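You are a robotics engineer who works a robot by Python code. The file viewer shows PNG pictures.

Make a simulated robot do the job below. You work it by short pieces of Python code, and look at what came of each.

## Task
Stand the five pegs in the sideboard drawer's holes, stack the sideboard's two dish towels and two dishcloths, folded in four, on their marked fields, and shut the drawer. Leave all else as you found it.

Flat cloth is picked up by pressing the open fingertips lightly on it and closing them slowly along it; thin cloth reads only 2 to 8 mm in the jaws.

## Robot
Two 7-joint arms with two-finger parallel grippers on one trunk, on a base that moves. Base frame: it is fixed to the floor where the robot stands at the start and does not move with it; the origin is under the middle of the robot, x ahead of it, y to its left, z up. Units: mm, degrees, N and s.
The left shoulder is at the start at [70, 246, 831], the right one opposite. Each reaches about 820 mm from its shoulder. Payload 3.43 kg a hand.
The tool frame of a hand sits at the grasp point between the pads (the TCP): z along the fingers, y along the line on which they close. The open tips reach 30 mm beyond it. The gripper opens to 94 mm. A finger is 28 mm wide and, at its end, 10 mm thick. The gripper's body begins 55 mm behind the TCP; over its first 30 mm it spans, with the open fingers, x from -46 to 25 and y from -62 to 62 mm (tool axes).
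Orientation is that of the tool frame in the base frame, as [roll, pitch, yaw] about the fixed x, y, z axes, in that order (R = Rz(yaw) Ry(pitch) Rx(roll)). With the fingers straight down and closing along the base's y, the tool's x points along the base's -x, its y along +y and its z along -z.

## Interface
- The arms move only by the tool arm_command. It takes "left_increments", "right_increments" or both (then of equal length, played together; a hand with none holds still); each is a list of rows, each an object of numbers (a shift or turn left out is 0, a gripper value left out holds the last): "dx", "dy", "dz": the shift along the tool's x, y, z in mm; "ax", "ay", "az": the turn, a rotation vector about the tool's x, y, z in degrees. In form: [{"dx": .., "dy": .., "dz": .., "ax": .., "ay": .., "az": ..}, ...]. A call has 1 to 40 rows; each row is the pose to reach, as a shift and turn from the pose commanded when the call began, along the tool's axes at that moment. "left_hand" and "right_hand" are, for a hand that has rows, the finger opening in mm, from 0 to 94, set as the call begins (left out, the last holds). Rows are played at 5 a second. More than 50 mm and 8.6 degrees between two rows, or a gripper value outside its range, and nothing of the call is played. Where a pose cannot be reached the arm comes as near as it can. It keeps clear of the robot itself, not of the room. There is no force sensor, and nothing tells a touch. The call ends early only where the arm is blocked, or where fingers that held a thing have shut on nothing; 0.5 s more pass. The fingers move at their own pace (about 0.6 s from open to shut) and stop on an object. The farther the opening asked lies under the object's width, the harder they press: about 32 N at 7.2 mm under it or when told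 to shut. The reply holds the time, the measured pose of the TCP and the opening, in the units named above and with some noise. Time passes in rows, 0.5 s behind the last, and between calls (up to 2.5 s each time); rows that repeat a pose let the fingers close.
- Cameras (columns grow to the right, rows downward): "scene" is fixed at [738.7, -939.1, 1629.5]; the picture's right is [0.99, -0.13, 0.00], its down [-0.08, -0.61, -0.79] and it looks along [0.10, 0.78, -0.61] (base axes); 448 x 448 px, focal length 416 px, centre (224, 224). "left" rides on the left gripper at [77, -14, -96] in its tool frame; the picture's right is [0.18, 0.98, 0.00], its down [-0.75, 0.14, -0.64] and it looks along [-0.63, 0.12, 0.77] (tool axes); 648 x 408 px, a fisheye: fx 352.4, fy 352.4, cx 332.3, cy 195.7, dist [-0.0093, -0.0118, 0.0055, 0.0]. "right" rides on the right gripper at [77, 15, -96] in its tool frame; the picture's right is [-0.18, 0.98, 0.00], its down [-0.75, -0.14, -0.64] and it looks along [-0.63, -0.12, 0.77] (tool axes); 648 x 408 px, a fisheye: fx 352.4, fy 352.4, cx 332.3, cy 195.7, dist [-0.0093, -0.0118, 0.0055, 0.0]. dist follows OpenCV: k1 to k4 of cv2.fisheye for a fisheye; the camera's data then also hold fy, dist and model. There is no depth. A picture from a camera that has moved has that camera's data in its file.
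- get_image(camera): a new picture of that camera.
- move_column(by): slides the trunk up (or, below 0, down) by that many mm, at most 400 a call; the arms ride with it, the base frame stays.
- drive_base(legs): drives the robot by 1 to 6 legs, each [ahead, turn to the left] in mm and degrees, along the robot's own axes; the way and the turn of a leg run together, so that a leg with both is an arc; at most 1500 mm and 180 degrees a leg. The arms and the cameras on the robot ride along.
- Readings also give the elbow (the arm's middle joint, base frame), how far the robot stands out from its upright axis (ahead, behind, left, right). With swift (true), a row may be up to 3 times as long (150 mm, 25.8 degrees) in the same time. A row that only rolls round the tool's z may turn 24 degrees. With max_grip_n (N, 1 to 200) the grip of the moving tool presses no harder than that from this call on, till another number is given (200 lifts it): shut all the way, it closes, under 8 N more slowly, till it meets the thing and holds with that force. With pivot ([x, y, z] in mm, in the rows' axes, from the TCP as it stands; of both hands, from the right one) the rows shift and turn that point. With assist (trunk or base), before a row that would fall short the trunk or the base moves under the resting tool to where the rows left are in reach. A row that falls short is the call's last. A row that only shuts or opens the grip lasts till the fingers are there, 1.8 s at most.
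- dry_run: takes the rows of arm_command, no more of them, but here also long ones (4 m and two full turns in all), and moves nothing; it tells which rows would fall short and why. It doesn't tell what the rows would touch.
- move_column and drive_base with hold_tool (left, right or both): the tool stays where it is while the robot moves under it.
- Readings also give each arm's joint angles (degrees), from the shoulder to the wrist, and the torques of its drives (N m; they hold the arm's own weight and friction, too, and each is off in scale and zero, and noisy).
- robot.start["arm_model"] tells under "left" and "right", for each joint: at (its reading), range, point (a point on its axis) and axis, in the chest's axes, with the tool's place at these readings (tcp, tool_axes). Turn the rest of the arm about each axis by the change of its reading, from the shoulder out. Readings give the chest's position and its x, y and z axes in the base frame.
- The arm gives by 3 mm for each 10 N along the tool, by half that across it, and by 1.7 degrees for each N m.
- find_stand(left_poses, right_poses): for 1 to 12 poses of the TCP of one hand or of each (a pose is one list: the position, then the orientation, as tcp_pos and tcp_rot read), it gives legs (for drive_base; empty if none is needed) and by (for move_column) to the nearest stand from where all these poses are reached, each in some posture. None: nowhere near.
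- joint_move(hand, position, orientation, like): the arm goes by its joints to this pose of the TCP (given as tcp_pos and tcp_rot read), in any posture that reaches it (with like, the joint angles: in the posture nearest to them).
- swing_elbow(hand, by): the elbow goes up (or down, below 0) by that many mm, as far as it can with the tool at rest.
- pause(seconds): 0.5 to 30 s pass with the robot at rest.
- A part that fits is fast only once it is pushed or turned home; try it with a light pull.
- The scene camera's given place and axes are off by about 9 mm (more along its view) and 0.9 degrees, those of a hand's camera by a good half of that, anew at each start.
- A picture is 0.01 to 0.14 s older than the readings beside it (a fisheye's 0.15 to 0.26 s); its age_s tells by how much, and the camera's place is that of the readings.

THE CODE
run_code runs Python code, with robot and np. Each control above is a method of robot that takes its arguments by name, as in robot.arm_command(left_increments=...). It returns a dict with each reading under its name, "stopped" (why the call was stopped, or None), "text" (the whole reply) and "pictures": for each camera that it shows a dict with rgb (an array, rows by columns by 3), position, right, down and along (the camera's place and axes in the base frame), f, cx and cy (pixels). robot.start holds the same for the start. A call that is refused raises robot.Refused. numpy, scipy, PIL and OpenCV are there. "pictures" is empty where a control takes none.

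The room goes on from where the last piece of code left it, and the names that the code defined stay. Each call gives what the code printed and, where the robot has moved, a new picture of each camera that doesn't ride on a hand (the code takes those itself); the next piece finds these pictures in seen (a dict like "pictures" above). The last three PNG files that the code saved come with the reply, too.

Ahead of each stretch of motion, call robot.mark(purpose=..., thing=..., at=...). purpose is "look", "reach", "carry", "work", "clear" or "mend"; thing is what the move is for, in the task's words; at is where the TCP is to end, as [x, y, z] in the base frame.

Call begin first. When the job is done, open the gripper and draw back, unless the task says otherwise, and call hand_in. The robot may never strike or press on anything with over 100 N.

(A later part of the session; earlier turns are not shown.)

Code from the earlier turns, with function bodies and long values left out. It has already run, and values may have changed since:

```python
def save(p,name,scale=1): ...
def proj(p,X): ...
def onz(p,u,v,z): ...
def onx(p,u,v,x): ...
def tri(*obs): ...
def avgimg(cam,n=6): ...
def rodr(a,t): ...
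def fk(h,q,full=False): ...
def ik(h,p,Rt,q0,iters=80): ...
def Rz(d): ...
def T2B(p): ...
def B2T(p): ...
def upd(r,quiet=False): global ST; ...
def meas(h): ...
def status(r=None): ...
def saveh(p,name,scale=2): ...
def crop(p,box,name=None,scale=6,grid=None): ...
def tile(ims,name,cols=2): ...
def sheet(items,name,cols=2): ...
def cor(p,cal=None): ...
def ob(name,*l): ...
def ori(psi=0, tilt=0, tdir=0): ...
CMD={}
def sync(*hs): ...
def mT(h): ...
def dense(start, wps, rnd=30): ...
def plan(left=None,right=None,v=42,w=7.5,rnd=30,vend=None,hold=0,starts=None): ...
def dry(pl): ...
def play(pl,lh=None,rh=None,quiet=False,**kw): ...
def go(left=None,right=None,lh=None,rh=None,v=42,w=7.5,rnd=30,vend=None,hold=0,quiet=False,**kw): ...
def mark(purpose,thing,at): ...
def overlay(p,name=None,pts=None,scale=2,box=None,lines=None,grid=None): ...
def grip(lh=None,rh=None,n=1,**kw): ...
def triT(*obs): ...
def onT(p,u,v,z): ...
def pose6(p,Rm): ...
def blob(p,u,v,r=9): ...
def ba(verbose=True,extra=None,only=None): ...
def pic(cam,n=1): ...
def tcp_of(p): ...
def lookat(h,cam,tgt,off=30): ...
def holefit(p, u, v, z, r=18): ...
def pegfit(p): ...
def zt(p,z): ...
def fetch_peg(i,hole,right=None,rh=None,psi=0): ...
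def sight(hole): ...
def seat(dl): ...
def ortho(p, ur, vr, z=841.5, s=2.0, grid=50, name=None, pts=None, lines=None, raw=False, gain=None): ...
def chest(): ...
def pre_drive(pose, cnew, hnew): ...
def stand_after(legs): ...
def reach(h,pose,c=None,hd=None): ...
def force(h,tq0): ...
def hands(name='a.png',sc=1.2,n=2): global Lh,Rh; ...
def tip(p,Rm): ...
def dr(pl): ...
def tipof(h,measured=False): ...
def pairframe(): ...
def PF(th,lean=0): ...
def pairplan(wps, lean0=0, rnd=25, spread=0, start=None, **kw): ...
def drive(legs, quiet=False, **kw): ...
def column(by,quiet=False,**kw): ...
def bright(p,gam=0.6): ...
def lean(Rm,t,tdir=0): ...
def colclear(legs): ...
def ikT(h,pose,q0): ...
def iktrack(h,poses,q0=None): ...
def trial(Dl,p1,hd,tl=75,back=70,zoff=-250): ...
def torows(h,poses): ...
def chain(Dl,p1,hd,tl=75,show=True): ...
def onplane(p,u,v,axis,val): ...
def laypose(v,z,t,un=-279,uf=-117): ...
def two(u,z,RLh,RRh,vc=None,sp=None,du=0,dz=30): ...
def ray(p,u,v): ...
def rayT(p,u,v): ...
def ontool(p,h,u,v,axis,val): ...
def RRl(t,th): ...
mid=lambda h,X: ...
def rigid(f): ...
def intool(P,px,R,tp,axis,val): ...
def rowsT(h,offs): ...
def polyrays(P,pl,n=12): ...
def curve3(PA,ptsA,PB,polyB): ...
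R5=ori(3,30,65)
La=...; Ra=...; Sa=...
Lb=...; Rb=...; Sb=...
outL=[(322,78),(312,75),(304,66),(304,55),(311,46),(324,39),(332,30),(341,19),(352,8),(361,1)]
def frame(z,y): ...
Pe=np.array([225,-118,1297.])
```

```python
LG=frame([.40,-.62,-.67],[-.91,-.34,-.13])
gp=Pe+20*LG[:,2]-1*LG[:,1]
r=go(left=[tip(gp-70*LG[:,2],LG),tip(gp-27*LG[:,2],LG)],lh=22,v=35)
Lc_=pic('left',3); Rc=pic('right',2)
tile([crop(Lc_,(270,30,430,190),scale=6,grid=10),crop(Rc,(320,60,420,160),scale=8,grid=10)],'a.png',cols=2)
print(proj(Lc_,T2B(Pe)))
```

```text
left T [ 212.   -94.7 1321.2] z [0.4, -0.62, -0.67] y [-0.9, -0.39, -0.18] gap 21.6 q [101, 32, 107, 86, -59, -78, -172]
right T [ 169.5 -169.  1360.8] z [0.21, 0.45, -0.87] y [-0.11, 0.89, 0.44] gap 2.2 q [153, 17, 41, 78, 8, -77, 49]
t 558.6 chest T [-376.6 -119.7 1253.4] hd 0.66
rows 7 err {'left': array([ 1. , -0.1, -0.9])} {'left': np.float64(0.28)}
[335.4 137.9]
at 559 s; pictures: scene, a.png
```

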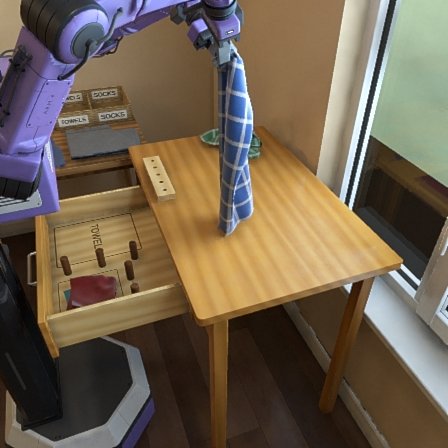

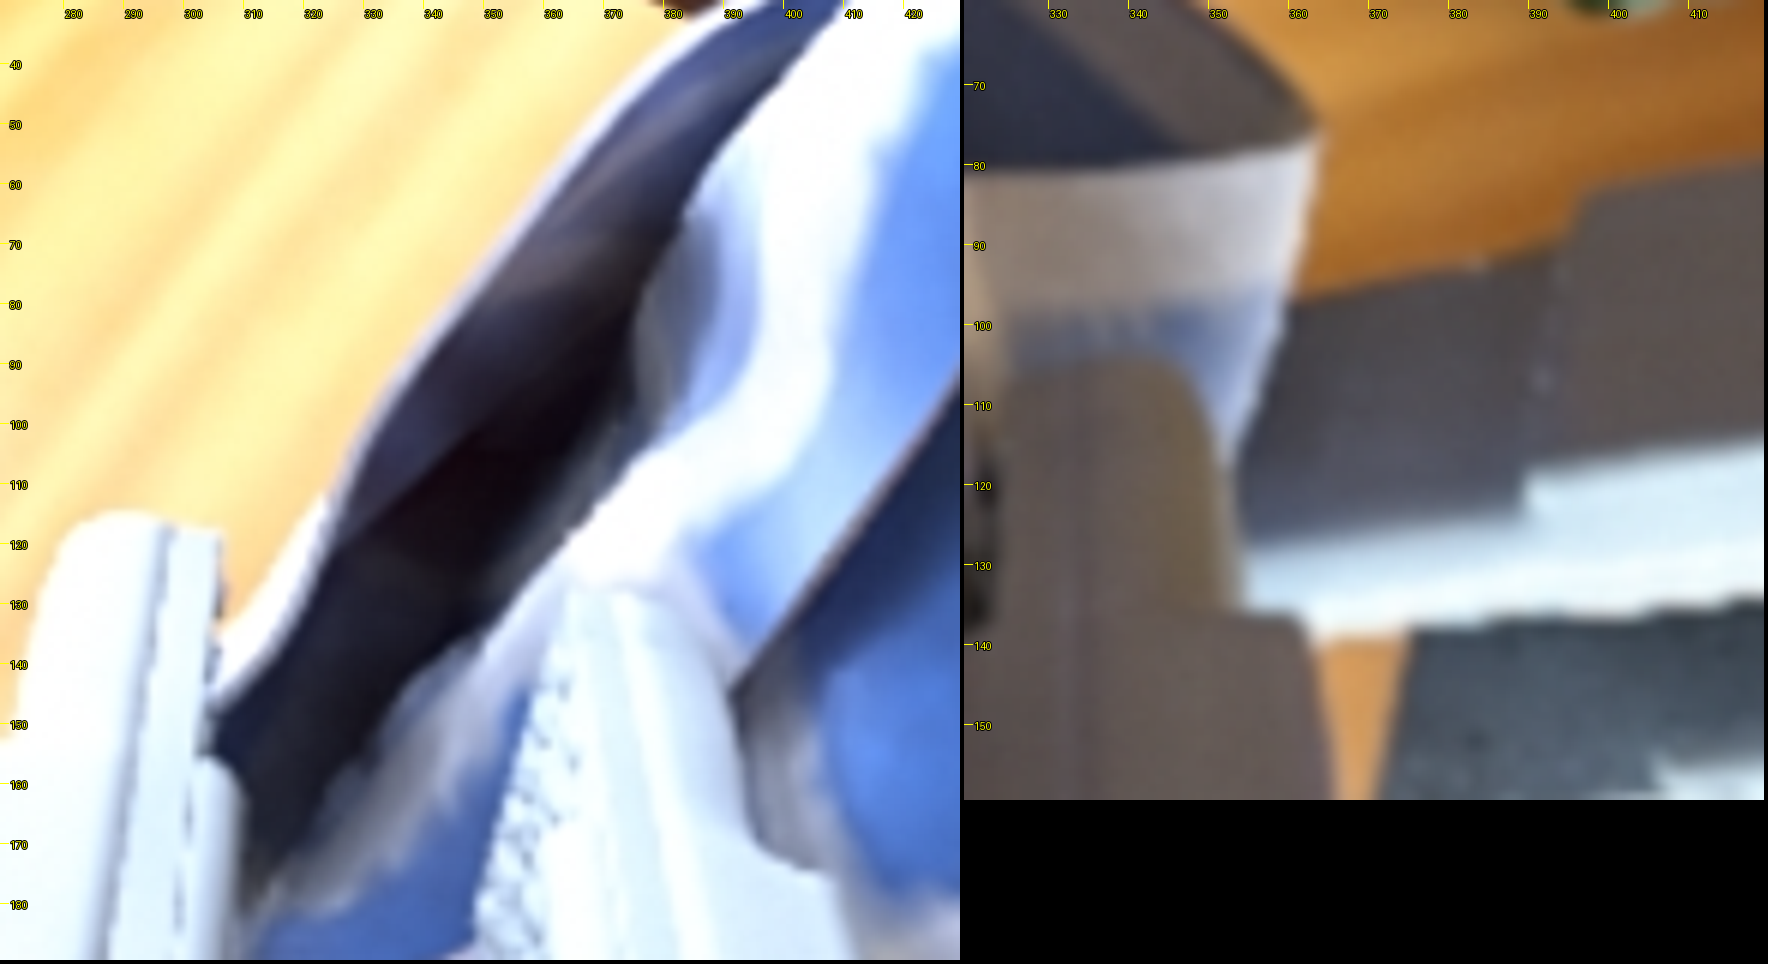

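```python
p0=tipof('left')
p1=p0+LG@np.array([4,-5,4]); p2=p0+LG@np.array([4,-6,28])
r=go(left=[tip(p1,LG),tip(p2,LG)],v=20,rnd=3)
Ld=pic('left',3)
crop(Ld,(270,30,430,190),scale=6,grid=10,name='a.png')
```

```text
left T [ 229.9 -112.8 1306.1] z [0.4, -0.62, -0.67] y [-0.9, -0.39, -0.18] gap 21.6 q [96, 27, 113, 81, -64, -80, -172]
right T [ 169.5 -169.1 1360.9] z [0.21, 0.45, -0.87] y [-0.11, 0.89, 0.44] gap 2.2 q [153, 17, 41, 78, 9, -77, 49]
t 560.4 chest T [-376.5 -119.8 1252.5] hd 0.66
rows 4 err {'left': array([ 1.6, -0.4, -1.1])} {'left': np.float64(0.35)}
at 560 s; pictures: scene, a.png
```

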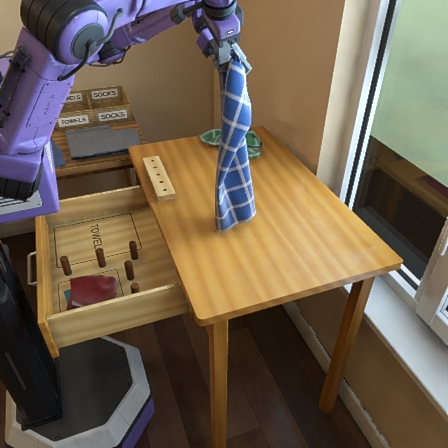

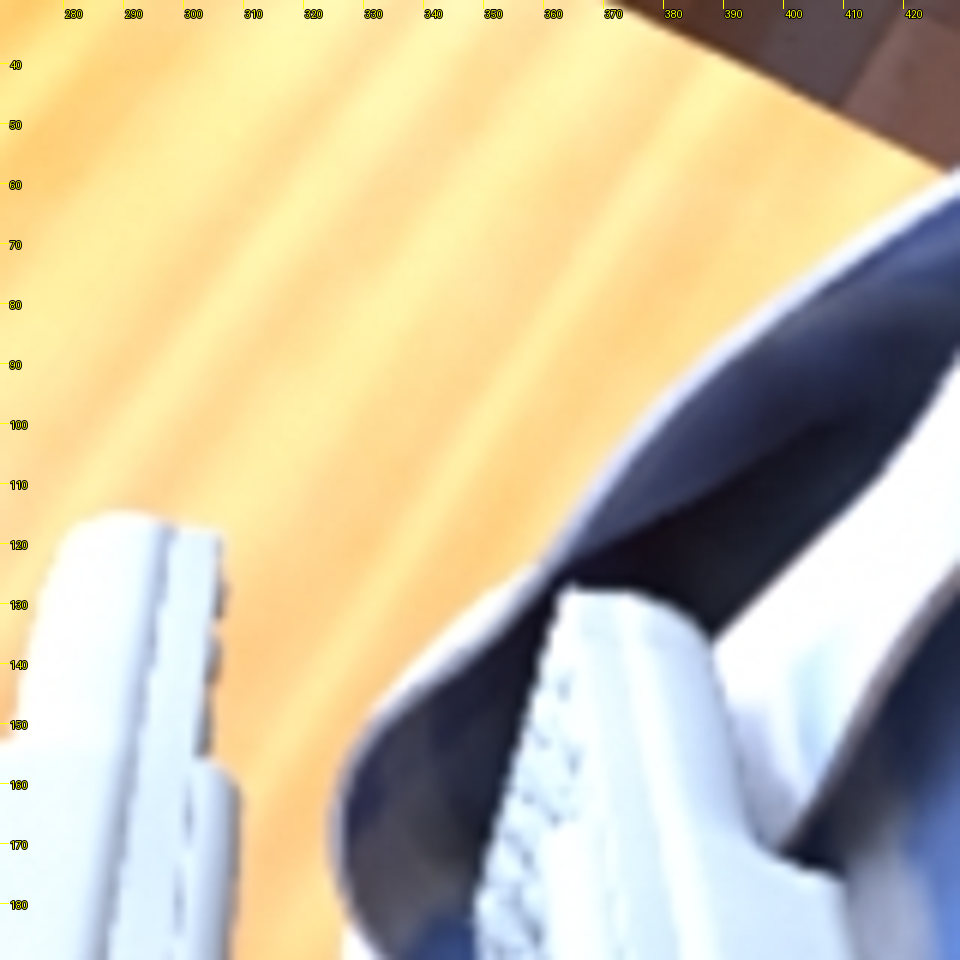

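```python
p0=tipof('left')
r=go(left=[tip(p0+LG@np.array([0,0,5]),LG)],lh=0,v=20,hold=3,max_grip_n=200)
Le=pic('left',3); Se=pic('scene',2)
tile([crop(Le,(250,0,490,240),scale=4,grid=20),crop(Se,(195,20,265,120),scale=9,grid=10)],'a.png')
```

```text
left T [ 231.1 -115.4 1302.9] z [0.4, -0.62, -0.67] y [-0.9, -0.39, -0.18] gap 0.0 q [95, 26, 112, 81, -65, -80, -173]
right T [ 169.3 -168.9 1360.9] z [0.21, 0.45, -0.87] y [-0.11, 0.89, 0.44] gap 2.2 q [153, 17, 41, 78, 9, -77, 49]
t 563.6 chest T [-376.8 -119.6 1252.5] hd 0.66
rows 4 err {'left': array([ 0.7,  0.1, -0.9])} {'left': np.float64(0.35)}
at 564 s; pictures: scene, a.png
```

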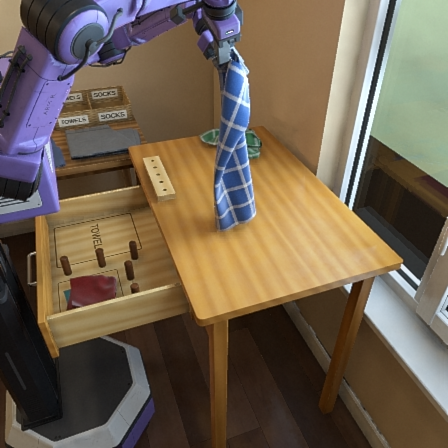

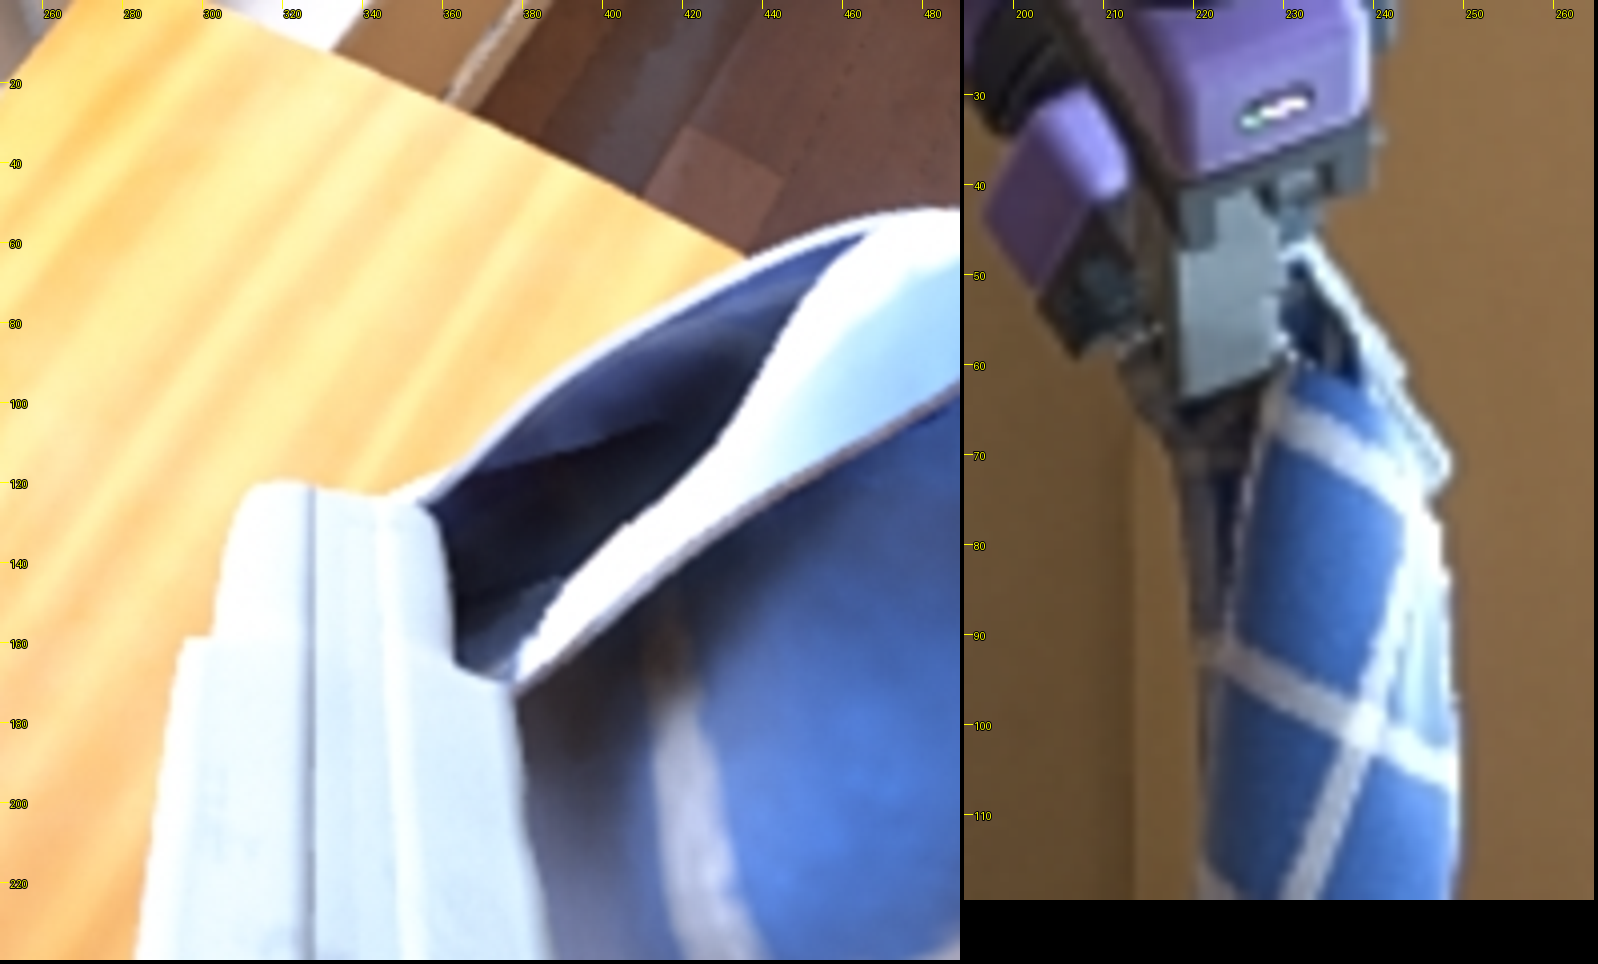

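```python
print('outer cross',triT((Lb,347,13),(Lc_,352,70)))
print('outer bend',triT((Lb,324,39),(Lc_,313,137)))
print('outer bend2',triT((Lb,332,30),(Lc_,325,108)))
tile([crop(Lc_,(270,0,510,240),scale=4,grid=20),crop(Lb,(290,0,450,160),scale=6,grid=20)],'a.png')
overlay(Le,'b.png',scale=2)
```

```text
outer cross (array([ 240.7, -158.1, 1283.1]), [3.0, 3.0])
outer bend (array([ 236. , -121.3, 1278.5]), [2.1, 2.1])
outer bend2 (array([ 241.3, -138.3, 1273.6]), [0.6, 0.6])
at 564 s; pictures: a.png, b.png
```

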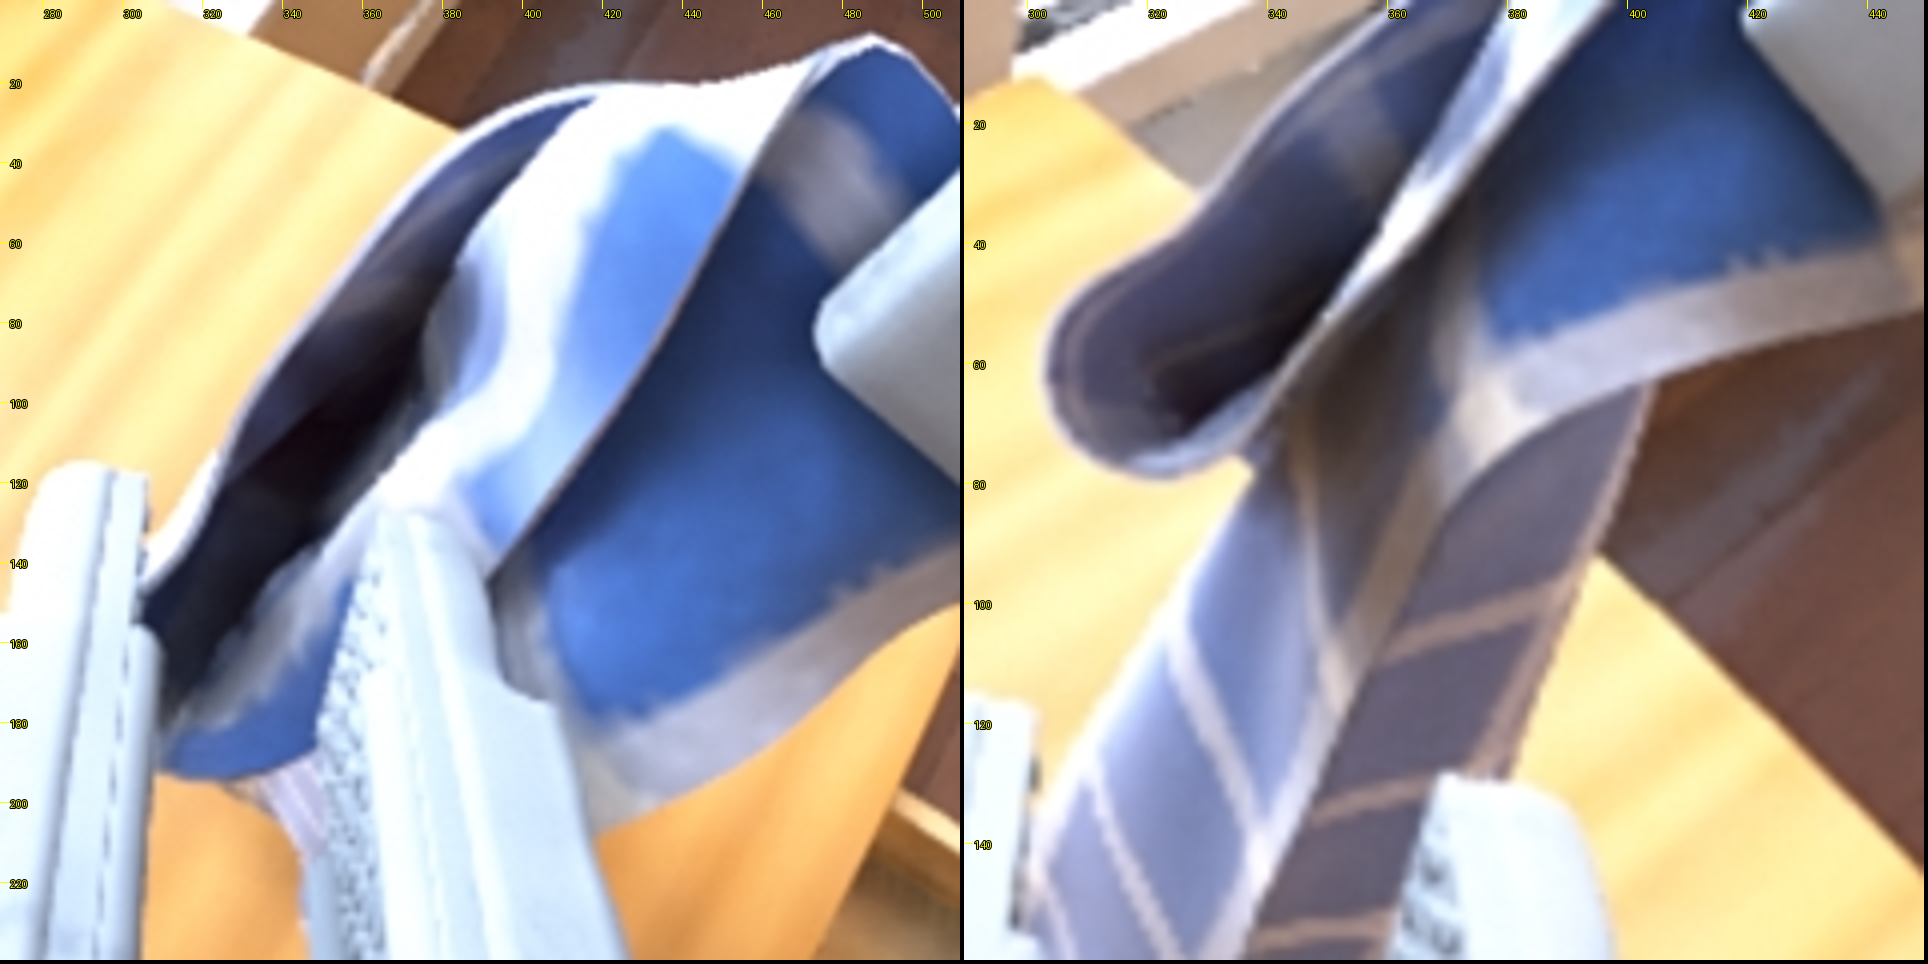

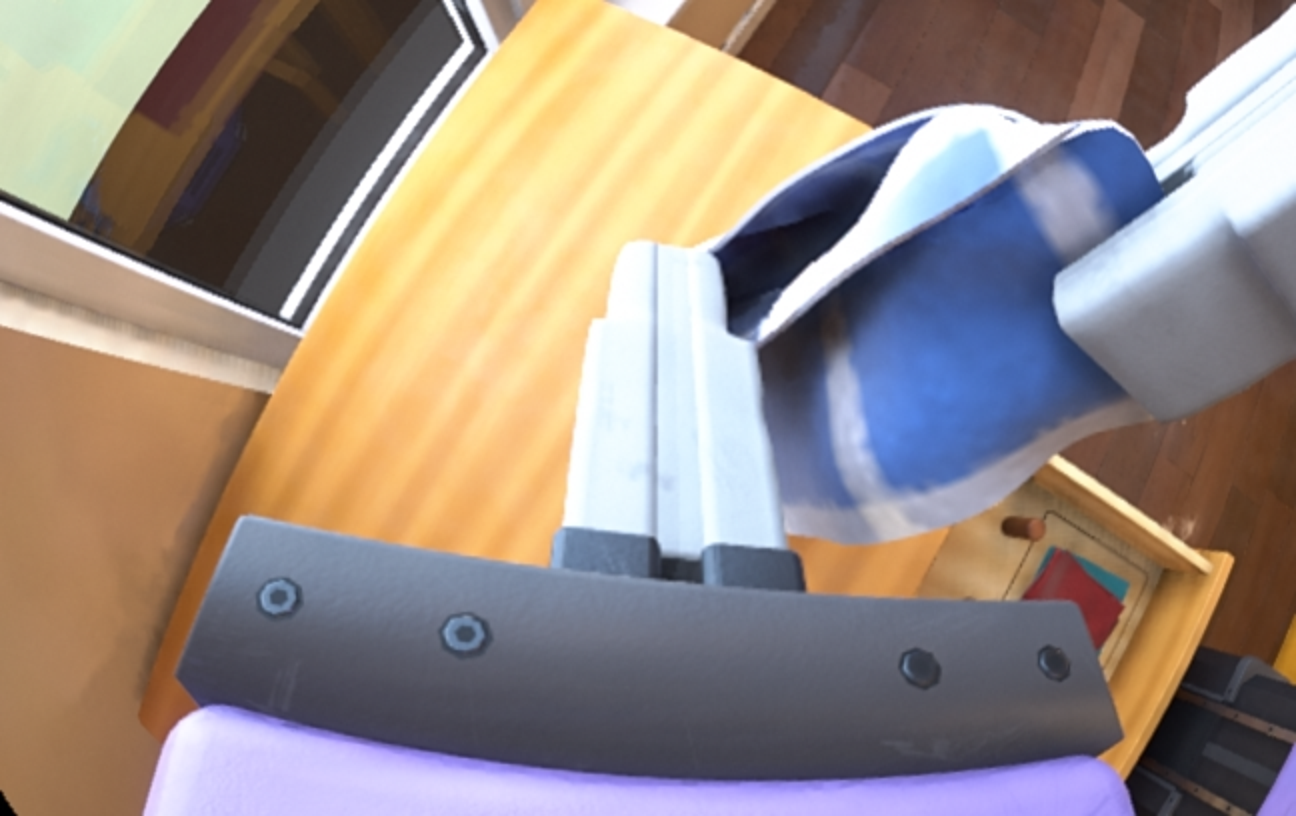

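```python
from PIL import Image, ImageEnhance
def gam(im,g=0.6):
    a=np.asarray(im).astype(float)/255; return Image.fromarray((255*a**g).astype(np.uint8))
Re=pic('right',3)
tile([gam(crop(La,(280,0,440,260),scale=4,grid=20)),gam(crop(Rb,(130,0,390,200),scale=4,grid=20)),gam(crop(Re,(130,0,390,200),scale=4,grid=20)),gam(crop(Sb,(205,45,265,245),scale=5,grid=10))],'a.png',cols=2)
```

```text
at 564 s; pictures: none, as the robot has not moved
```

View /workdir/runs/start0/a.png

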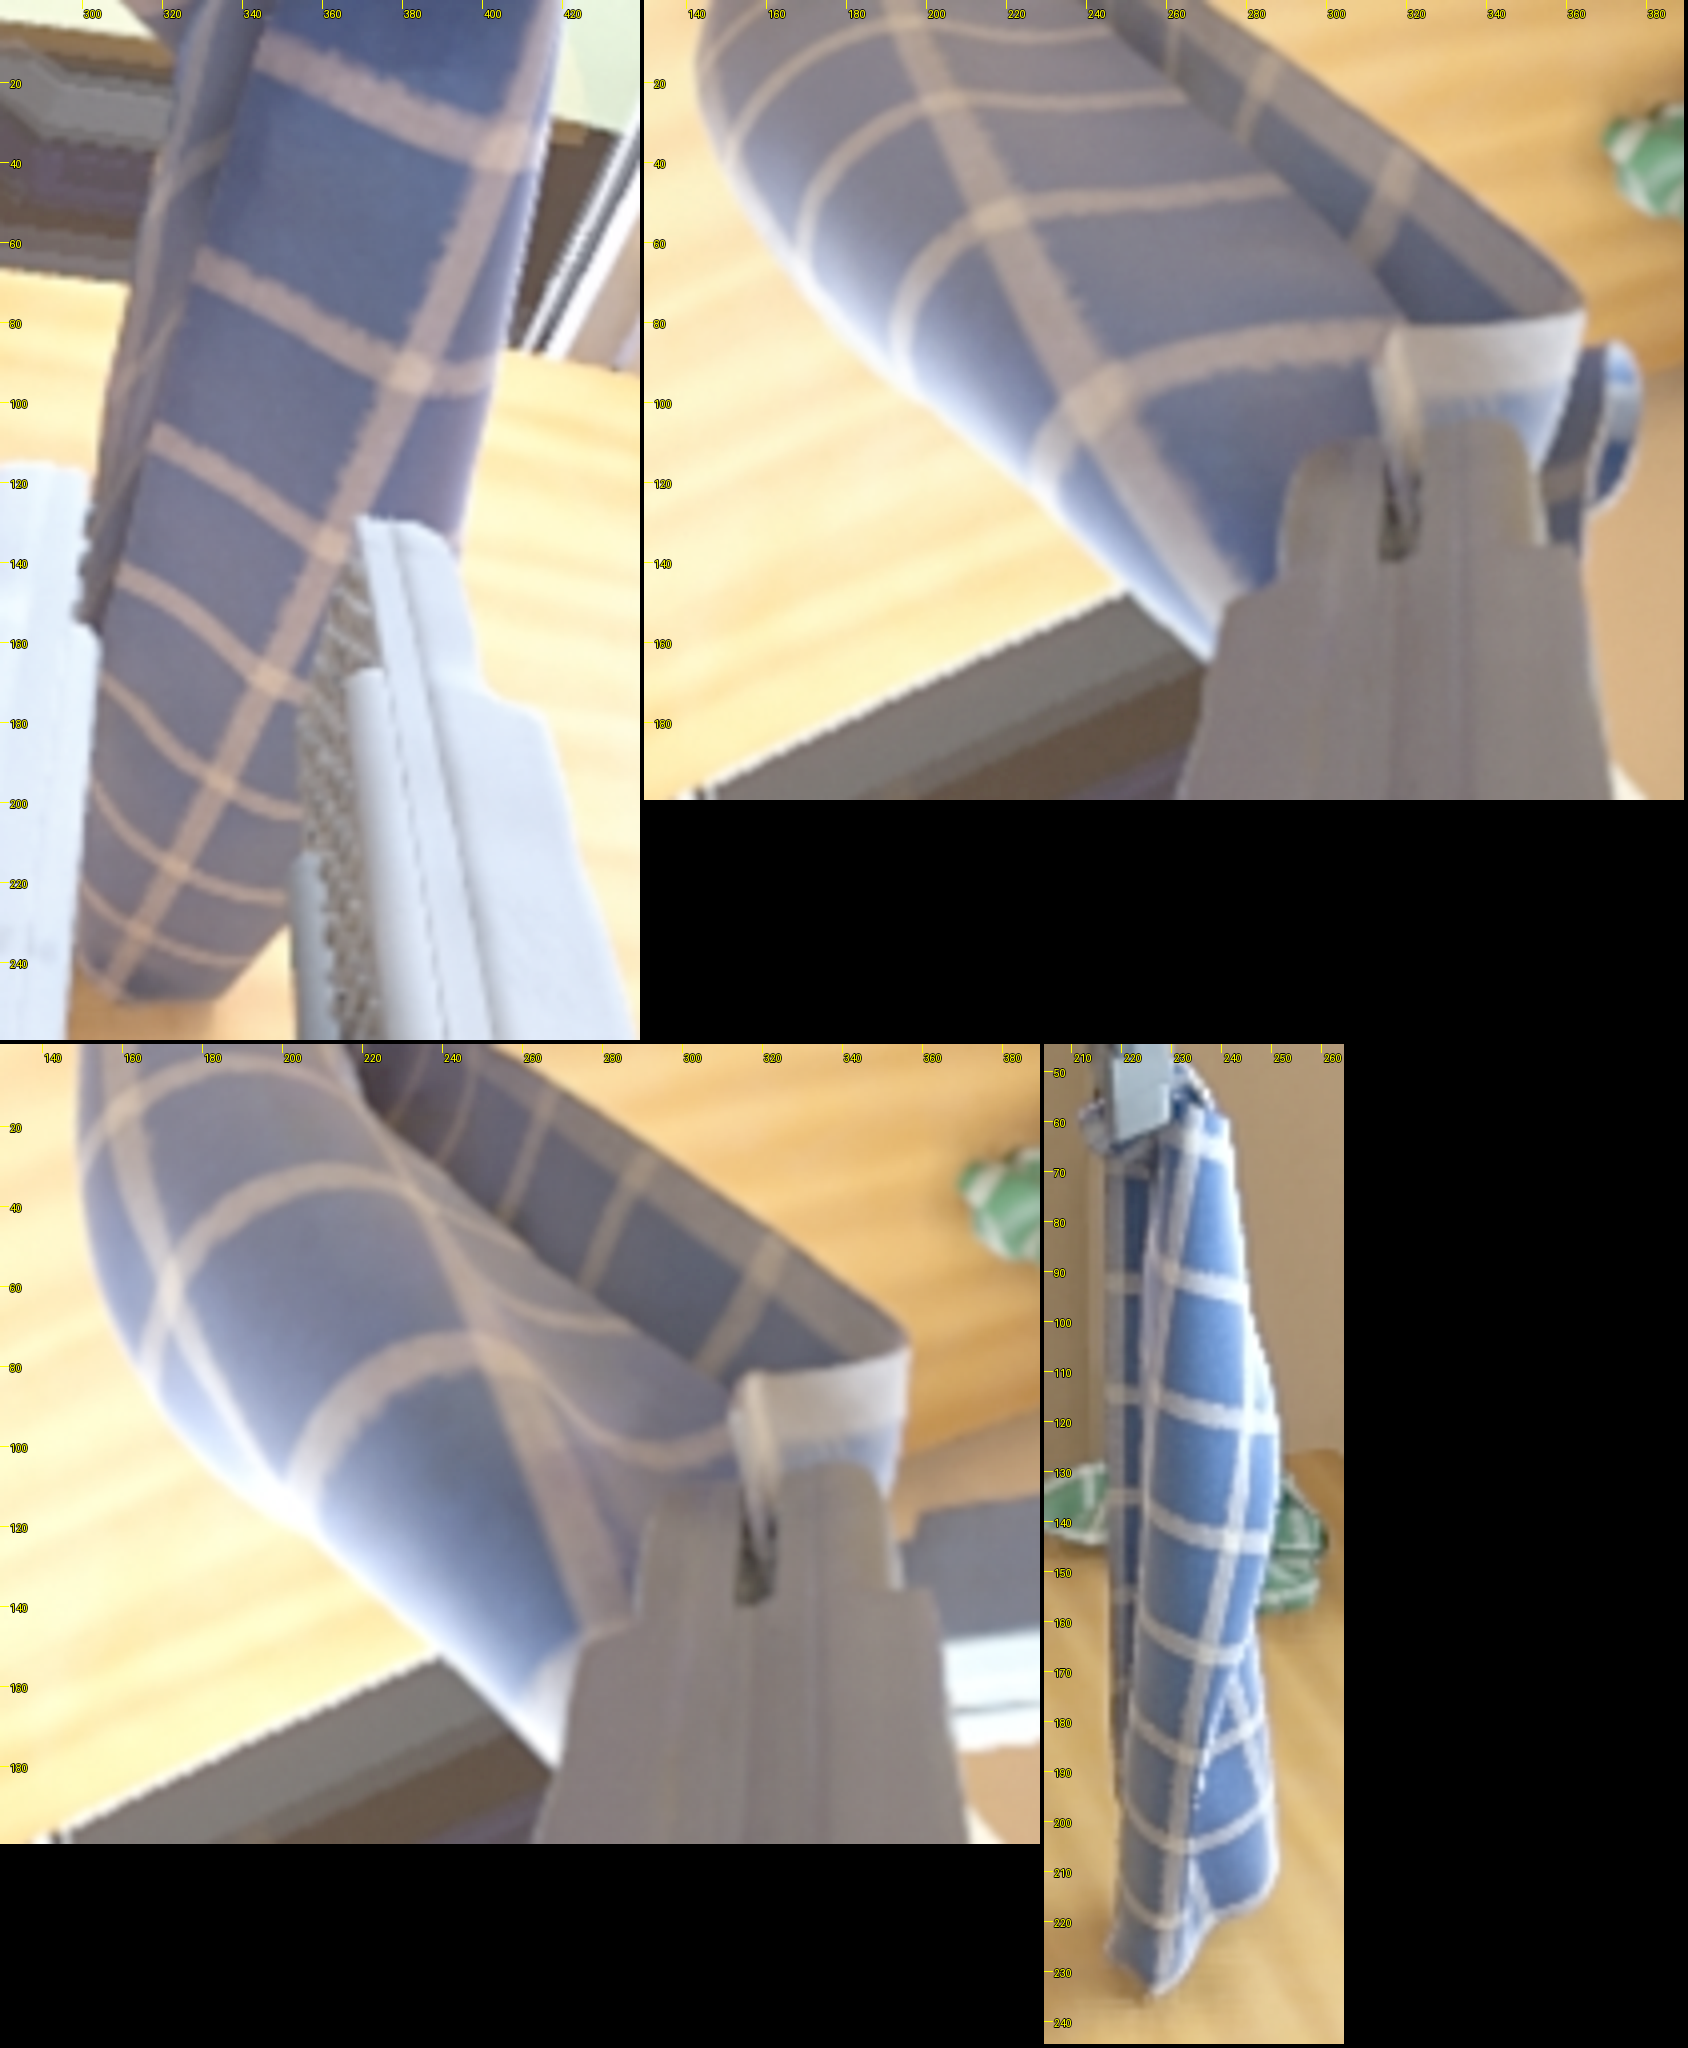

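```python
for n,o in (('t80 s300',((Rb,245,98),(La,405,37),(Sb,229,89))),('t140 s300',((Rb,218,52),(La,382,92),(Sb,226,116))),
            ('t80 edge',((Rb,313,82),(La,344,11))),('t140 edge',((Rb,290,46),(La,328,65))),
            ('t80 s300 RS',((Rb,245,98),(Sb,229,89))),('t80 s300 RL',((Ra,245,98),(La,405,37))),('t200',((Rb,203,24),(La,361,136),(Sb,224,139)))):
    print(n,triT(*o))
print([np.round(onplane(Sb,233,64,1,v)) for v in (-190,-175,-160)])
tile([gam(crop(Ra,(130,0,390,200),scale=4,grid=20)),gam(crop(Sa,(205,45,265,145),scale=8,grid=10))],'a.png',cols=2)
```

```text
t80 s300 (array([ 186.3, -175.5, 1268.1]), [0.5, 0.5, 0.7])
t140 s300 (array([ 181.6, -175. , 1203.3]), [0.3, 3.0, 2.7])
t80 edge (array([ 193.4, -129. , 1272.5]), [4.2, 4.2])
t140 edge (array([ 189.9, -124.2, 1219.8]), [1.6, 1.6])
t80 s300 RS (array([ 186.6, -175.2, 1268. ]), [0.6, 0.6])
t80 s300 RL (array([ 185.6, -175.5, 1268.4]), [0.3, 0.3])
t200 (array([ 178.6, -172.3, 1139.5]), [1.4, 3.2, 3.1])
[array([ 190., -190., 1331.]), array([ 196., -175., 1326.]), array([ 202., -160., 1321.])]
at 564 s; pictures: a.png
```

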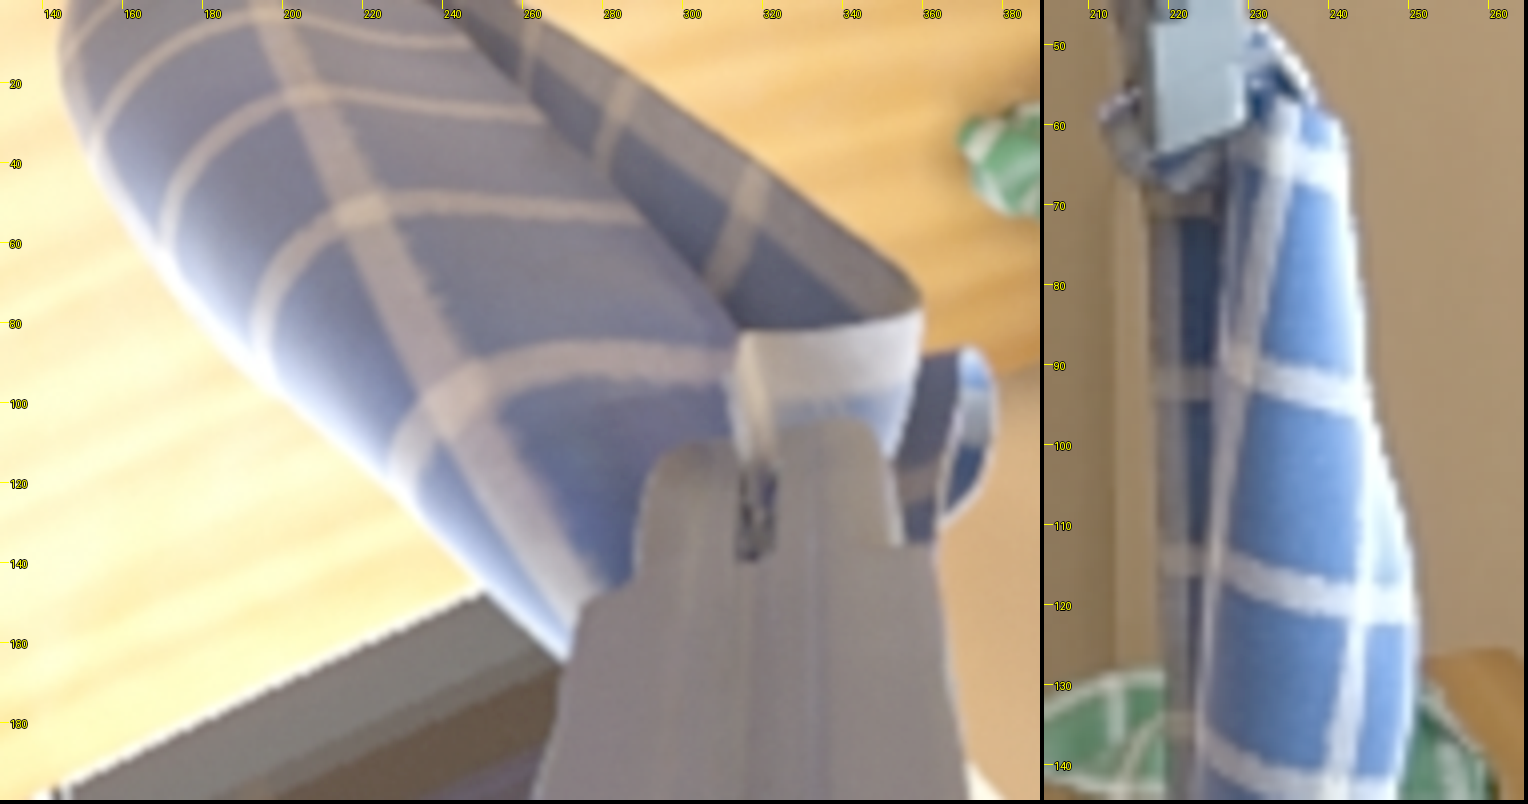

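```python
p0=tipof('left')
LH=ori(-188,75,-8)
Lp=[tip(p0-55*LG[:,2],LG),tip([130,-45,1300],ori(-215,62,-33)),tip([70,-112,1215],LH)]
R6=ori(-47,30,15)
Rp=[tip([175,-155,1335],R5),tip([177,-140,1335],ori(-15,30,47)),tip([180,-115,1335],R6)]
print(iktrack('left',Lp+[tip([195,-136,1190],LH)])); print(iktrack('right',Rp))
plL=plan(left=Lp,w=8)['left']; plR=plan(right=Rp[1:],w=7)['right']
print(len(plL),len(plR))
def pad(lst,n0,N):
    return [lst[0]]*0+lst
N=max(len(plL),len(plR)+4)
pl={'left':plL+[plL[-1]]*(N-len(plL)),'right':[CMD['right']]*4+plR+[plR[-1]]*(N-4-len(plR))}
ok=dr(pl)
```

```text
[([97, 31, 116, 85, -60, -86, -170], 0), ([96, 57, 113, 130, -91, -74, -115], 0), ([92, 28, 93, 140, -113, -131, -40], 0), ([93, 25, 87, 118, -133, -100, -58], 0)]
[([153, 17, 41, 78, 9, -77, 49], 0), ([160, 10, 36, 82, 7, -68, 65], 0), ([168, -8, 28, 80, 11, -66, 97], 0)]
12 10
14 rows: every row is in reach
at 564 s; pictures: scene
```

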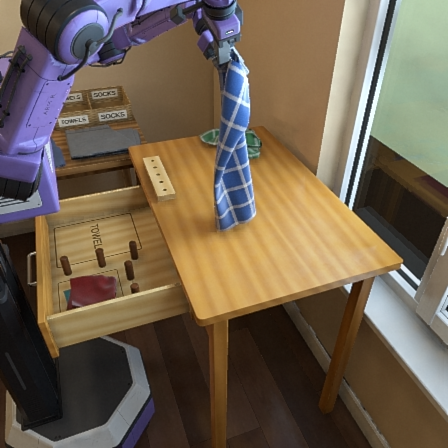

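```python
mark('mend','blue towel',[70,-112,1215])
r=play(pl,lh=52)
robot.pause(seconds=0.6)
La=pic('left',3); Sa=pic('scene',3); Ra=pic('right',2)
tile([gam(overlay(La,scale=1.6),.7),crop(Sa,(180,20,280,250),scale=4,grid=20),gam(overlay(Ra,scale=1.6),.7)],'a.png')
```

```text
left T [  42.1 -109.  1221.9] z [0.96, -0.13, -0.26] y [-0.14, -0.99, 0.0] gap 51.9 q [93, 27, 92, 140, -113, -131, -39]
right T [ 166.1 -119.7 1360.7] z [0.49, 0.13, -0.86] y [0.61, 0.65, 0.44] gap 2.2 q [167, -7, 29, 80, 8, -66, 98]
t 567.1 chest T [-376.7 -119.9 1253.5] hd 0.66
rows 14 err {'left': array([ 0.8, -1. , -0.9]), 'right': array([ 0.6, -0.9, -0.3])} {'left': np.float64(0.24), 'right': np.float64(0.33)}
at 568 s; pictures: scene, a.png
```

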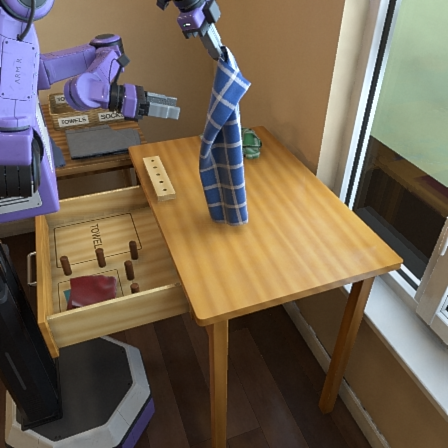

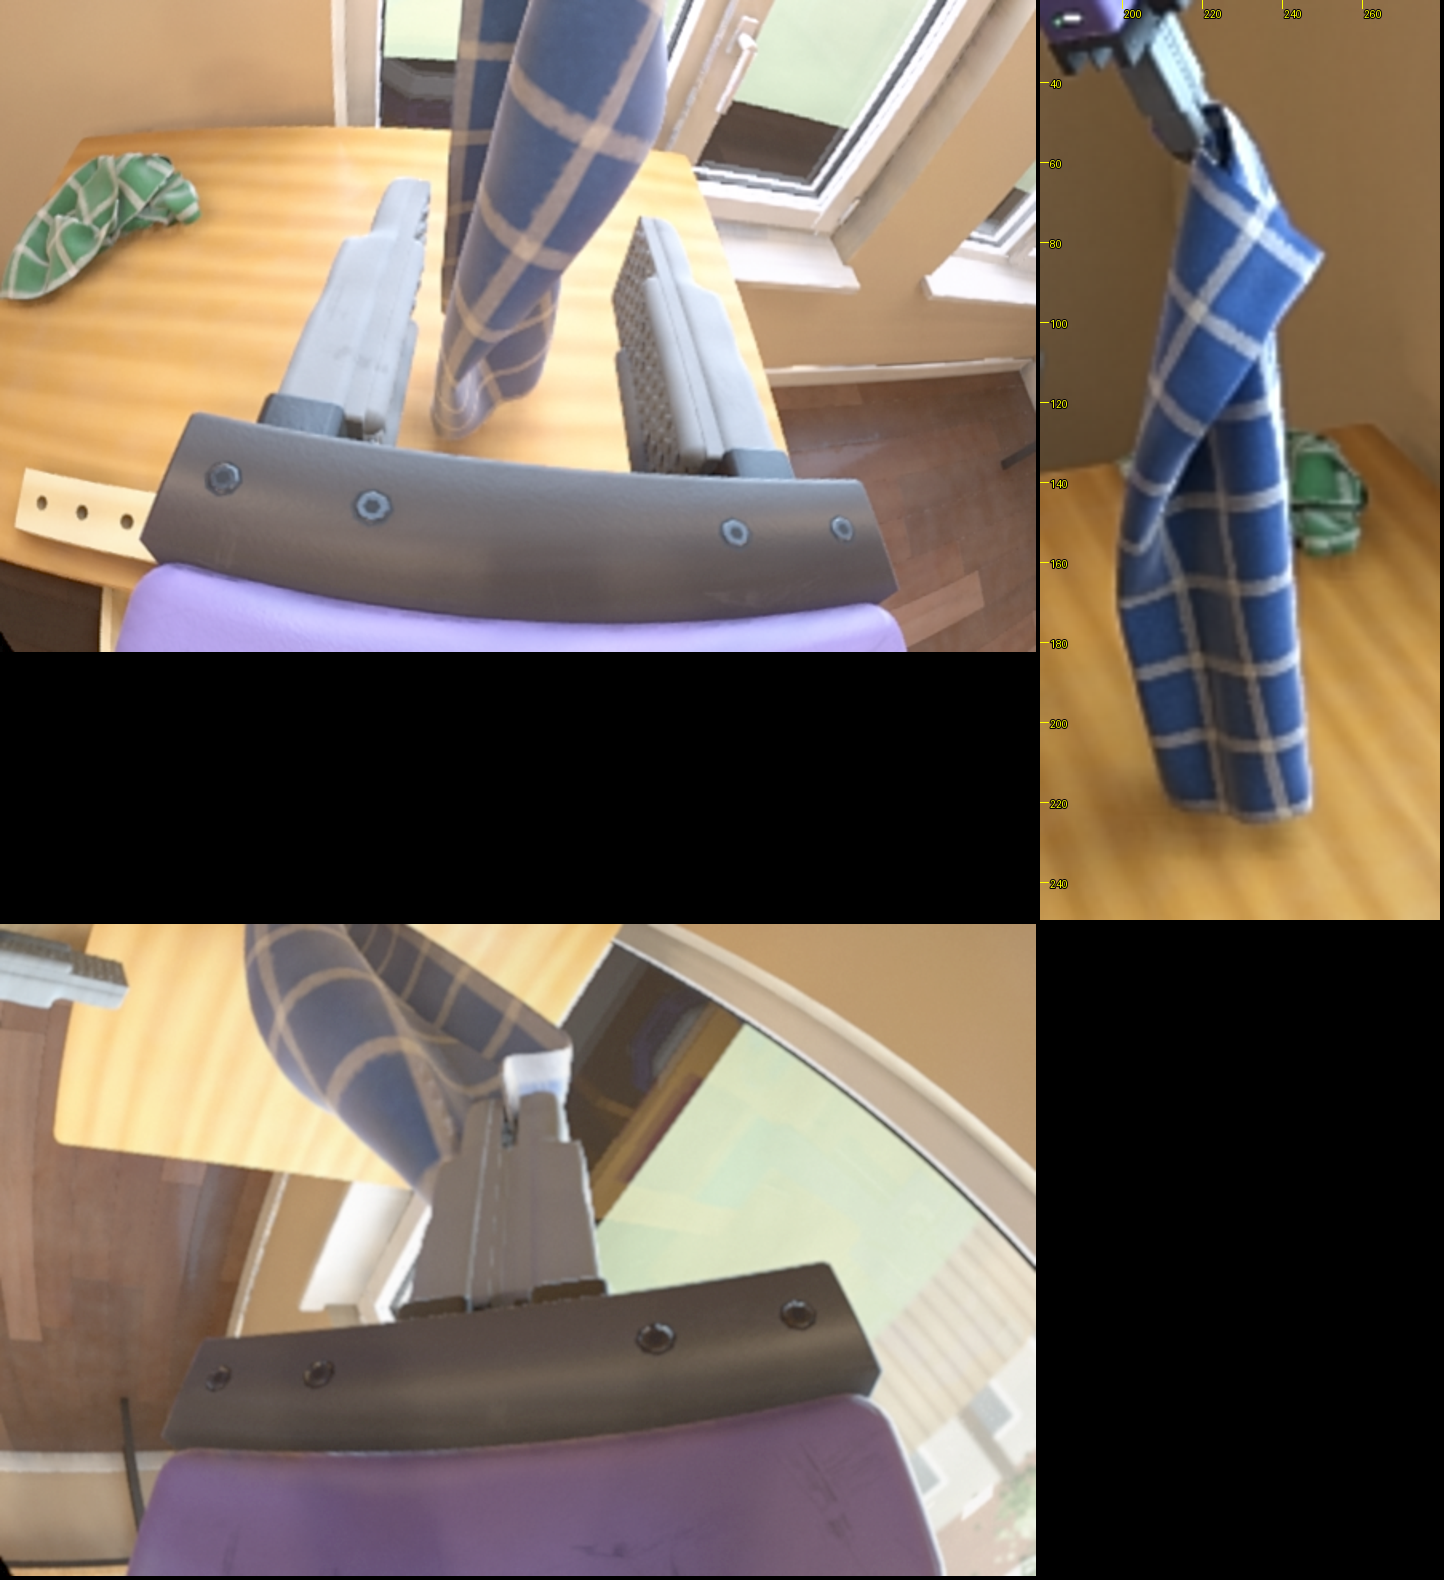

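```python
print('X1',triT((La,372,85),(Sa,208.5,117)))
print('X1b',triT((La,372,85),(Sa,218,97)))
print('X2',triT((La,328,157),(Sa,208.5,117)))
print('X3',triT((La,413,5),(Sa,218,97)))
print('R1',triT((Ra,174,62),(La,372,85)),triT((Ra,174,62),(Sa,208.5,117)))
print('R2',triT((Ra,205,113),(Sa,218,97)))
tile([gam(crop(La,(260,0,440,200),scale=5,grid=20)),gam(crop(Ra,(130,0,370,200),scale=4,grid=20)),gam(crop(Sa,(195,40,260,170),scale=8,grid=10))],'a.png',cols=2)
```

```text
X1 (array([ 142.7, -150.6, 1195.1]), [1.0, 1.0])
X1b (array([ 154.3, -146.1, 1219.6]), [25.7, 25.7])
X2 (array([ 133.6, -126.9, 1169. ]), [21.8, 21.8])
X3 (array([ 162.1, -165.7, 1247.9]), [0.7, 0.7])
R1 (array([ 142.1, -150.7, 1196.8]), [0.6, 0.6]) (array([ 142.1, -151.9, 1194.9]), [0.5, 0.5])
R2 (array([ 162.3, -162.7, 1246.8]), [1.2, 1.2])
at 568 s; pictures: none, as the robot has not moved
```

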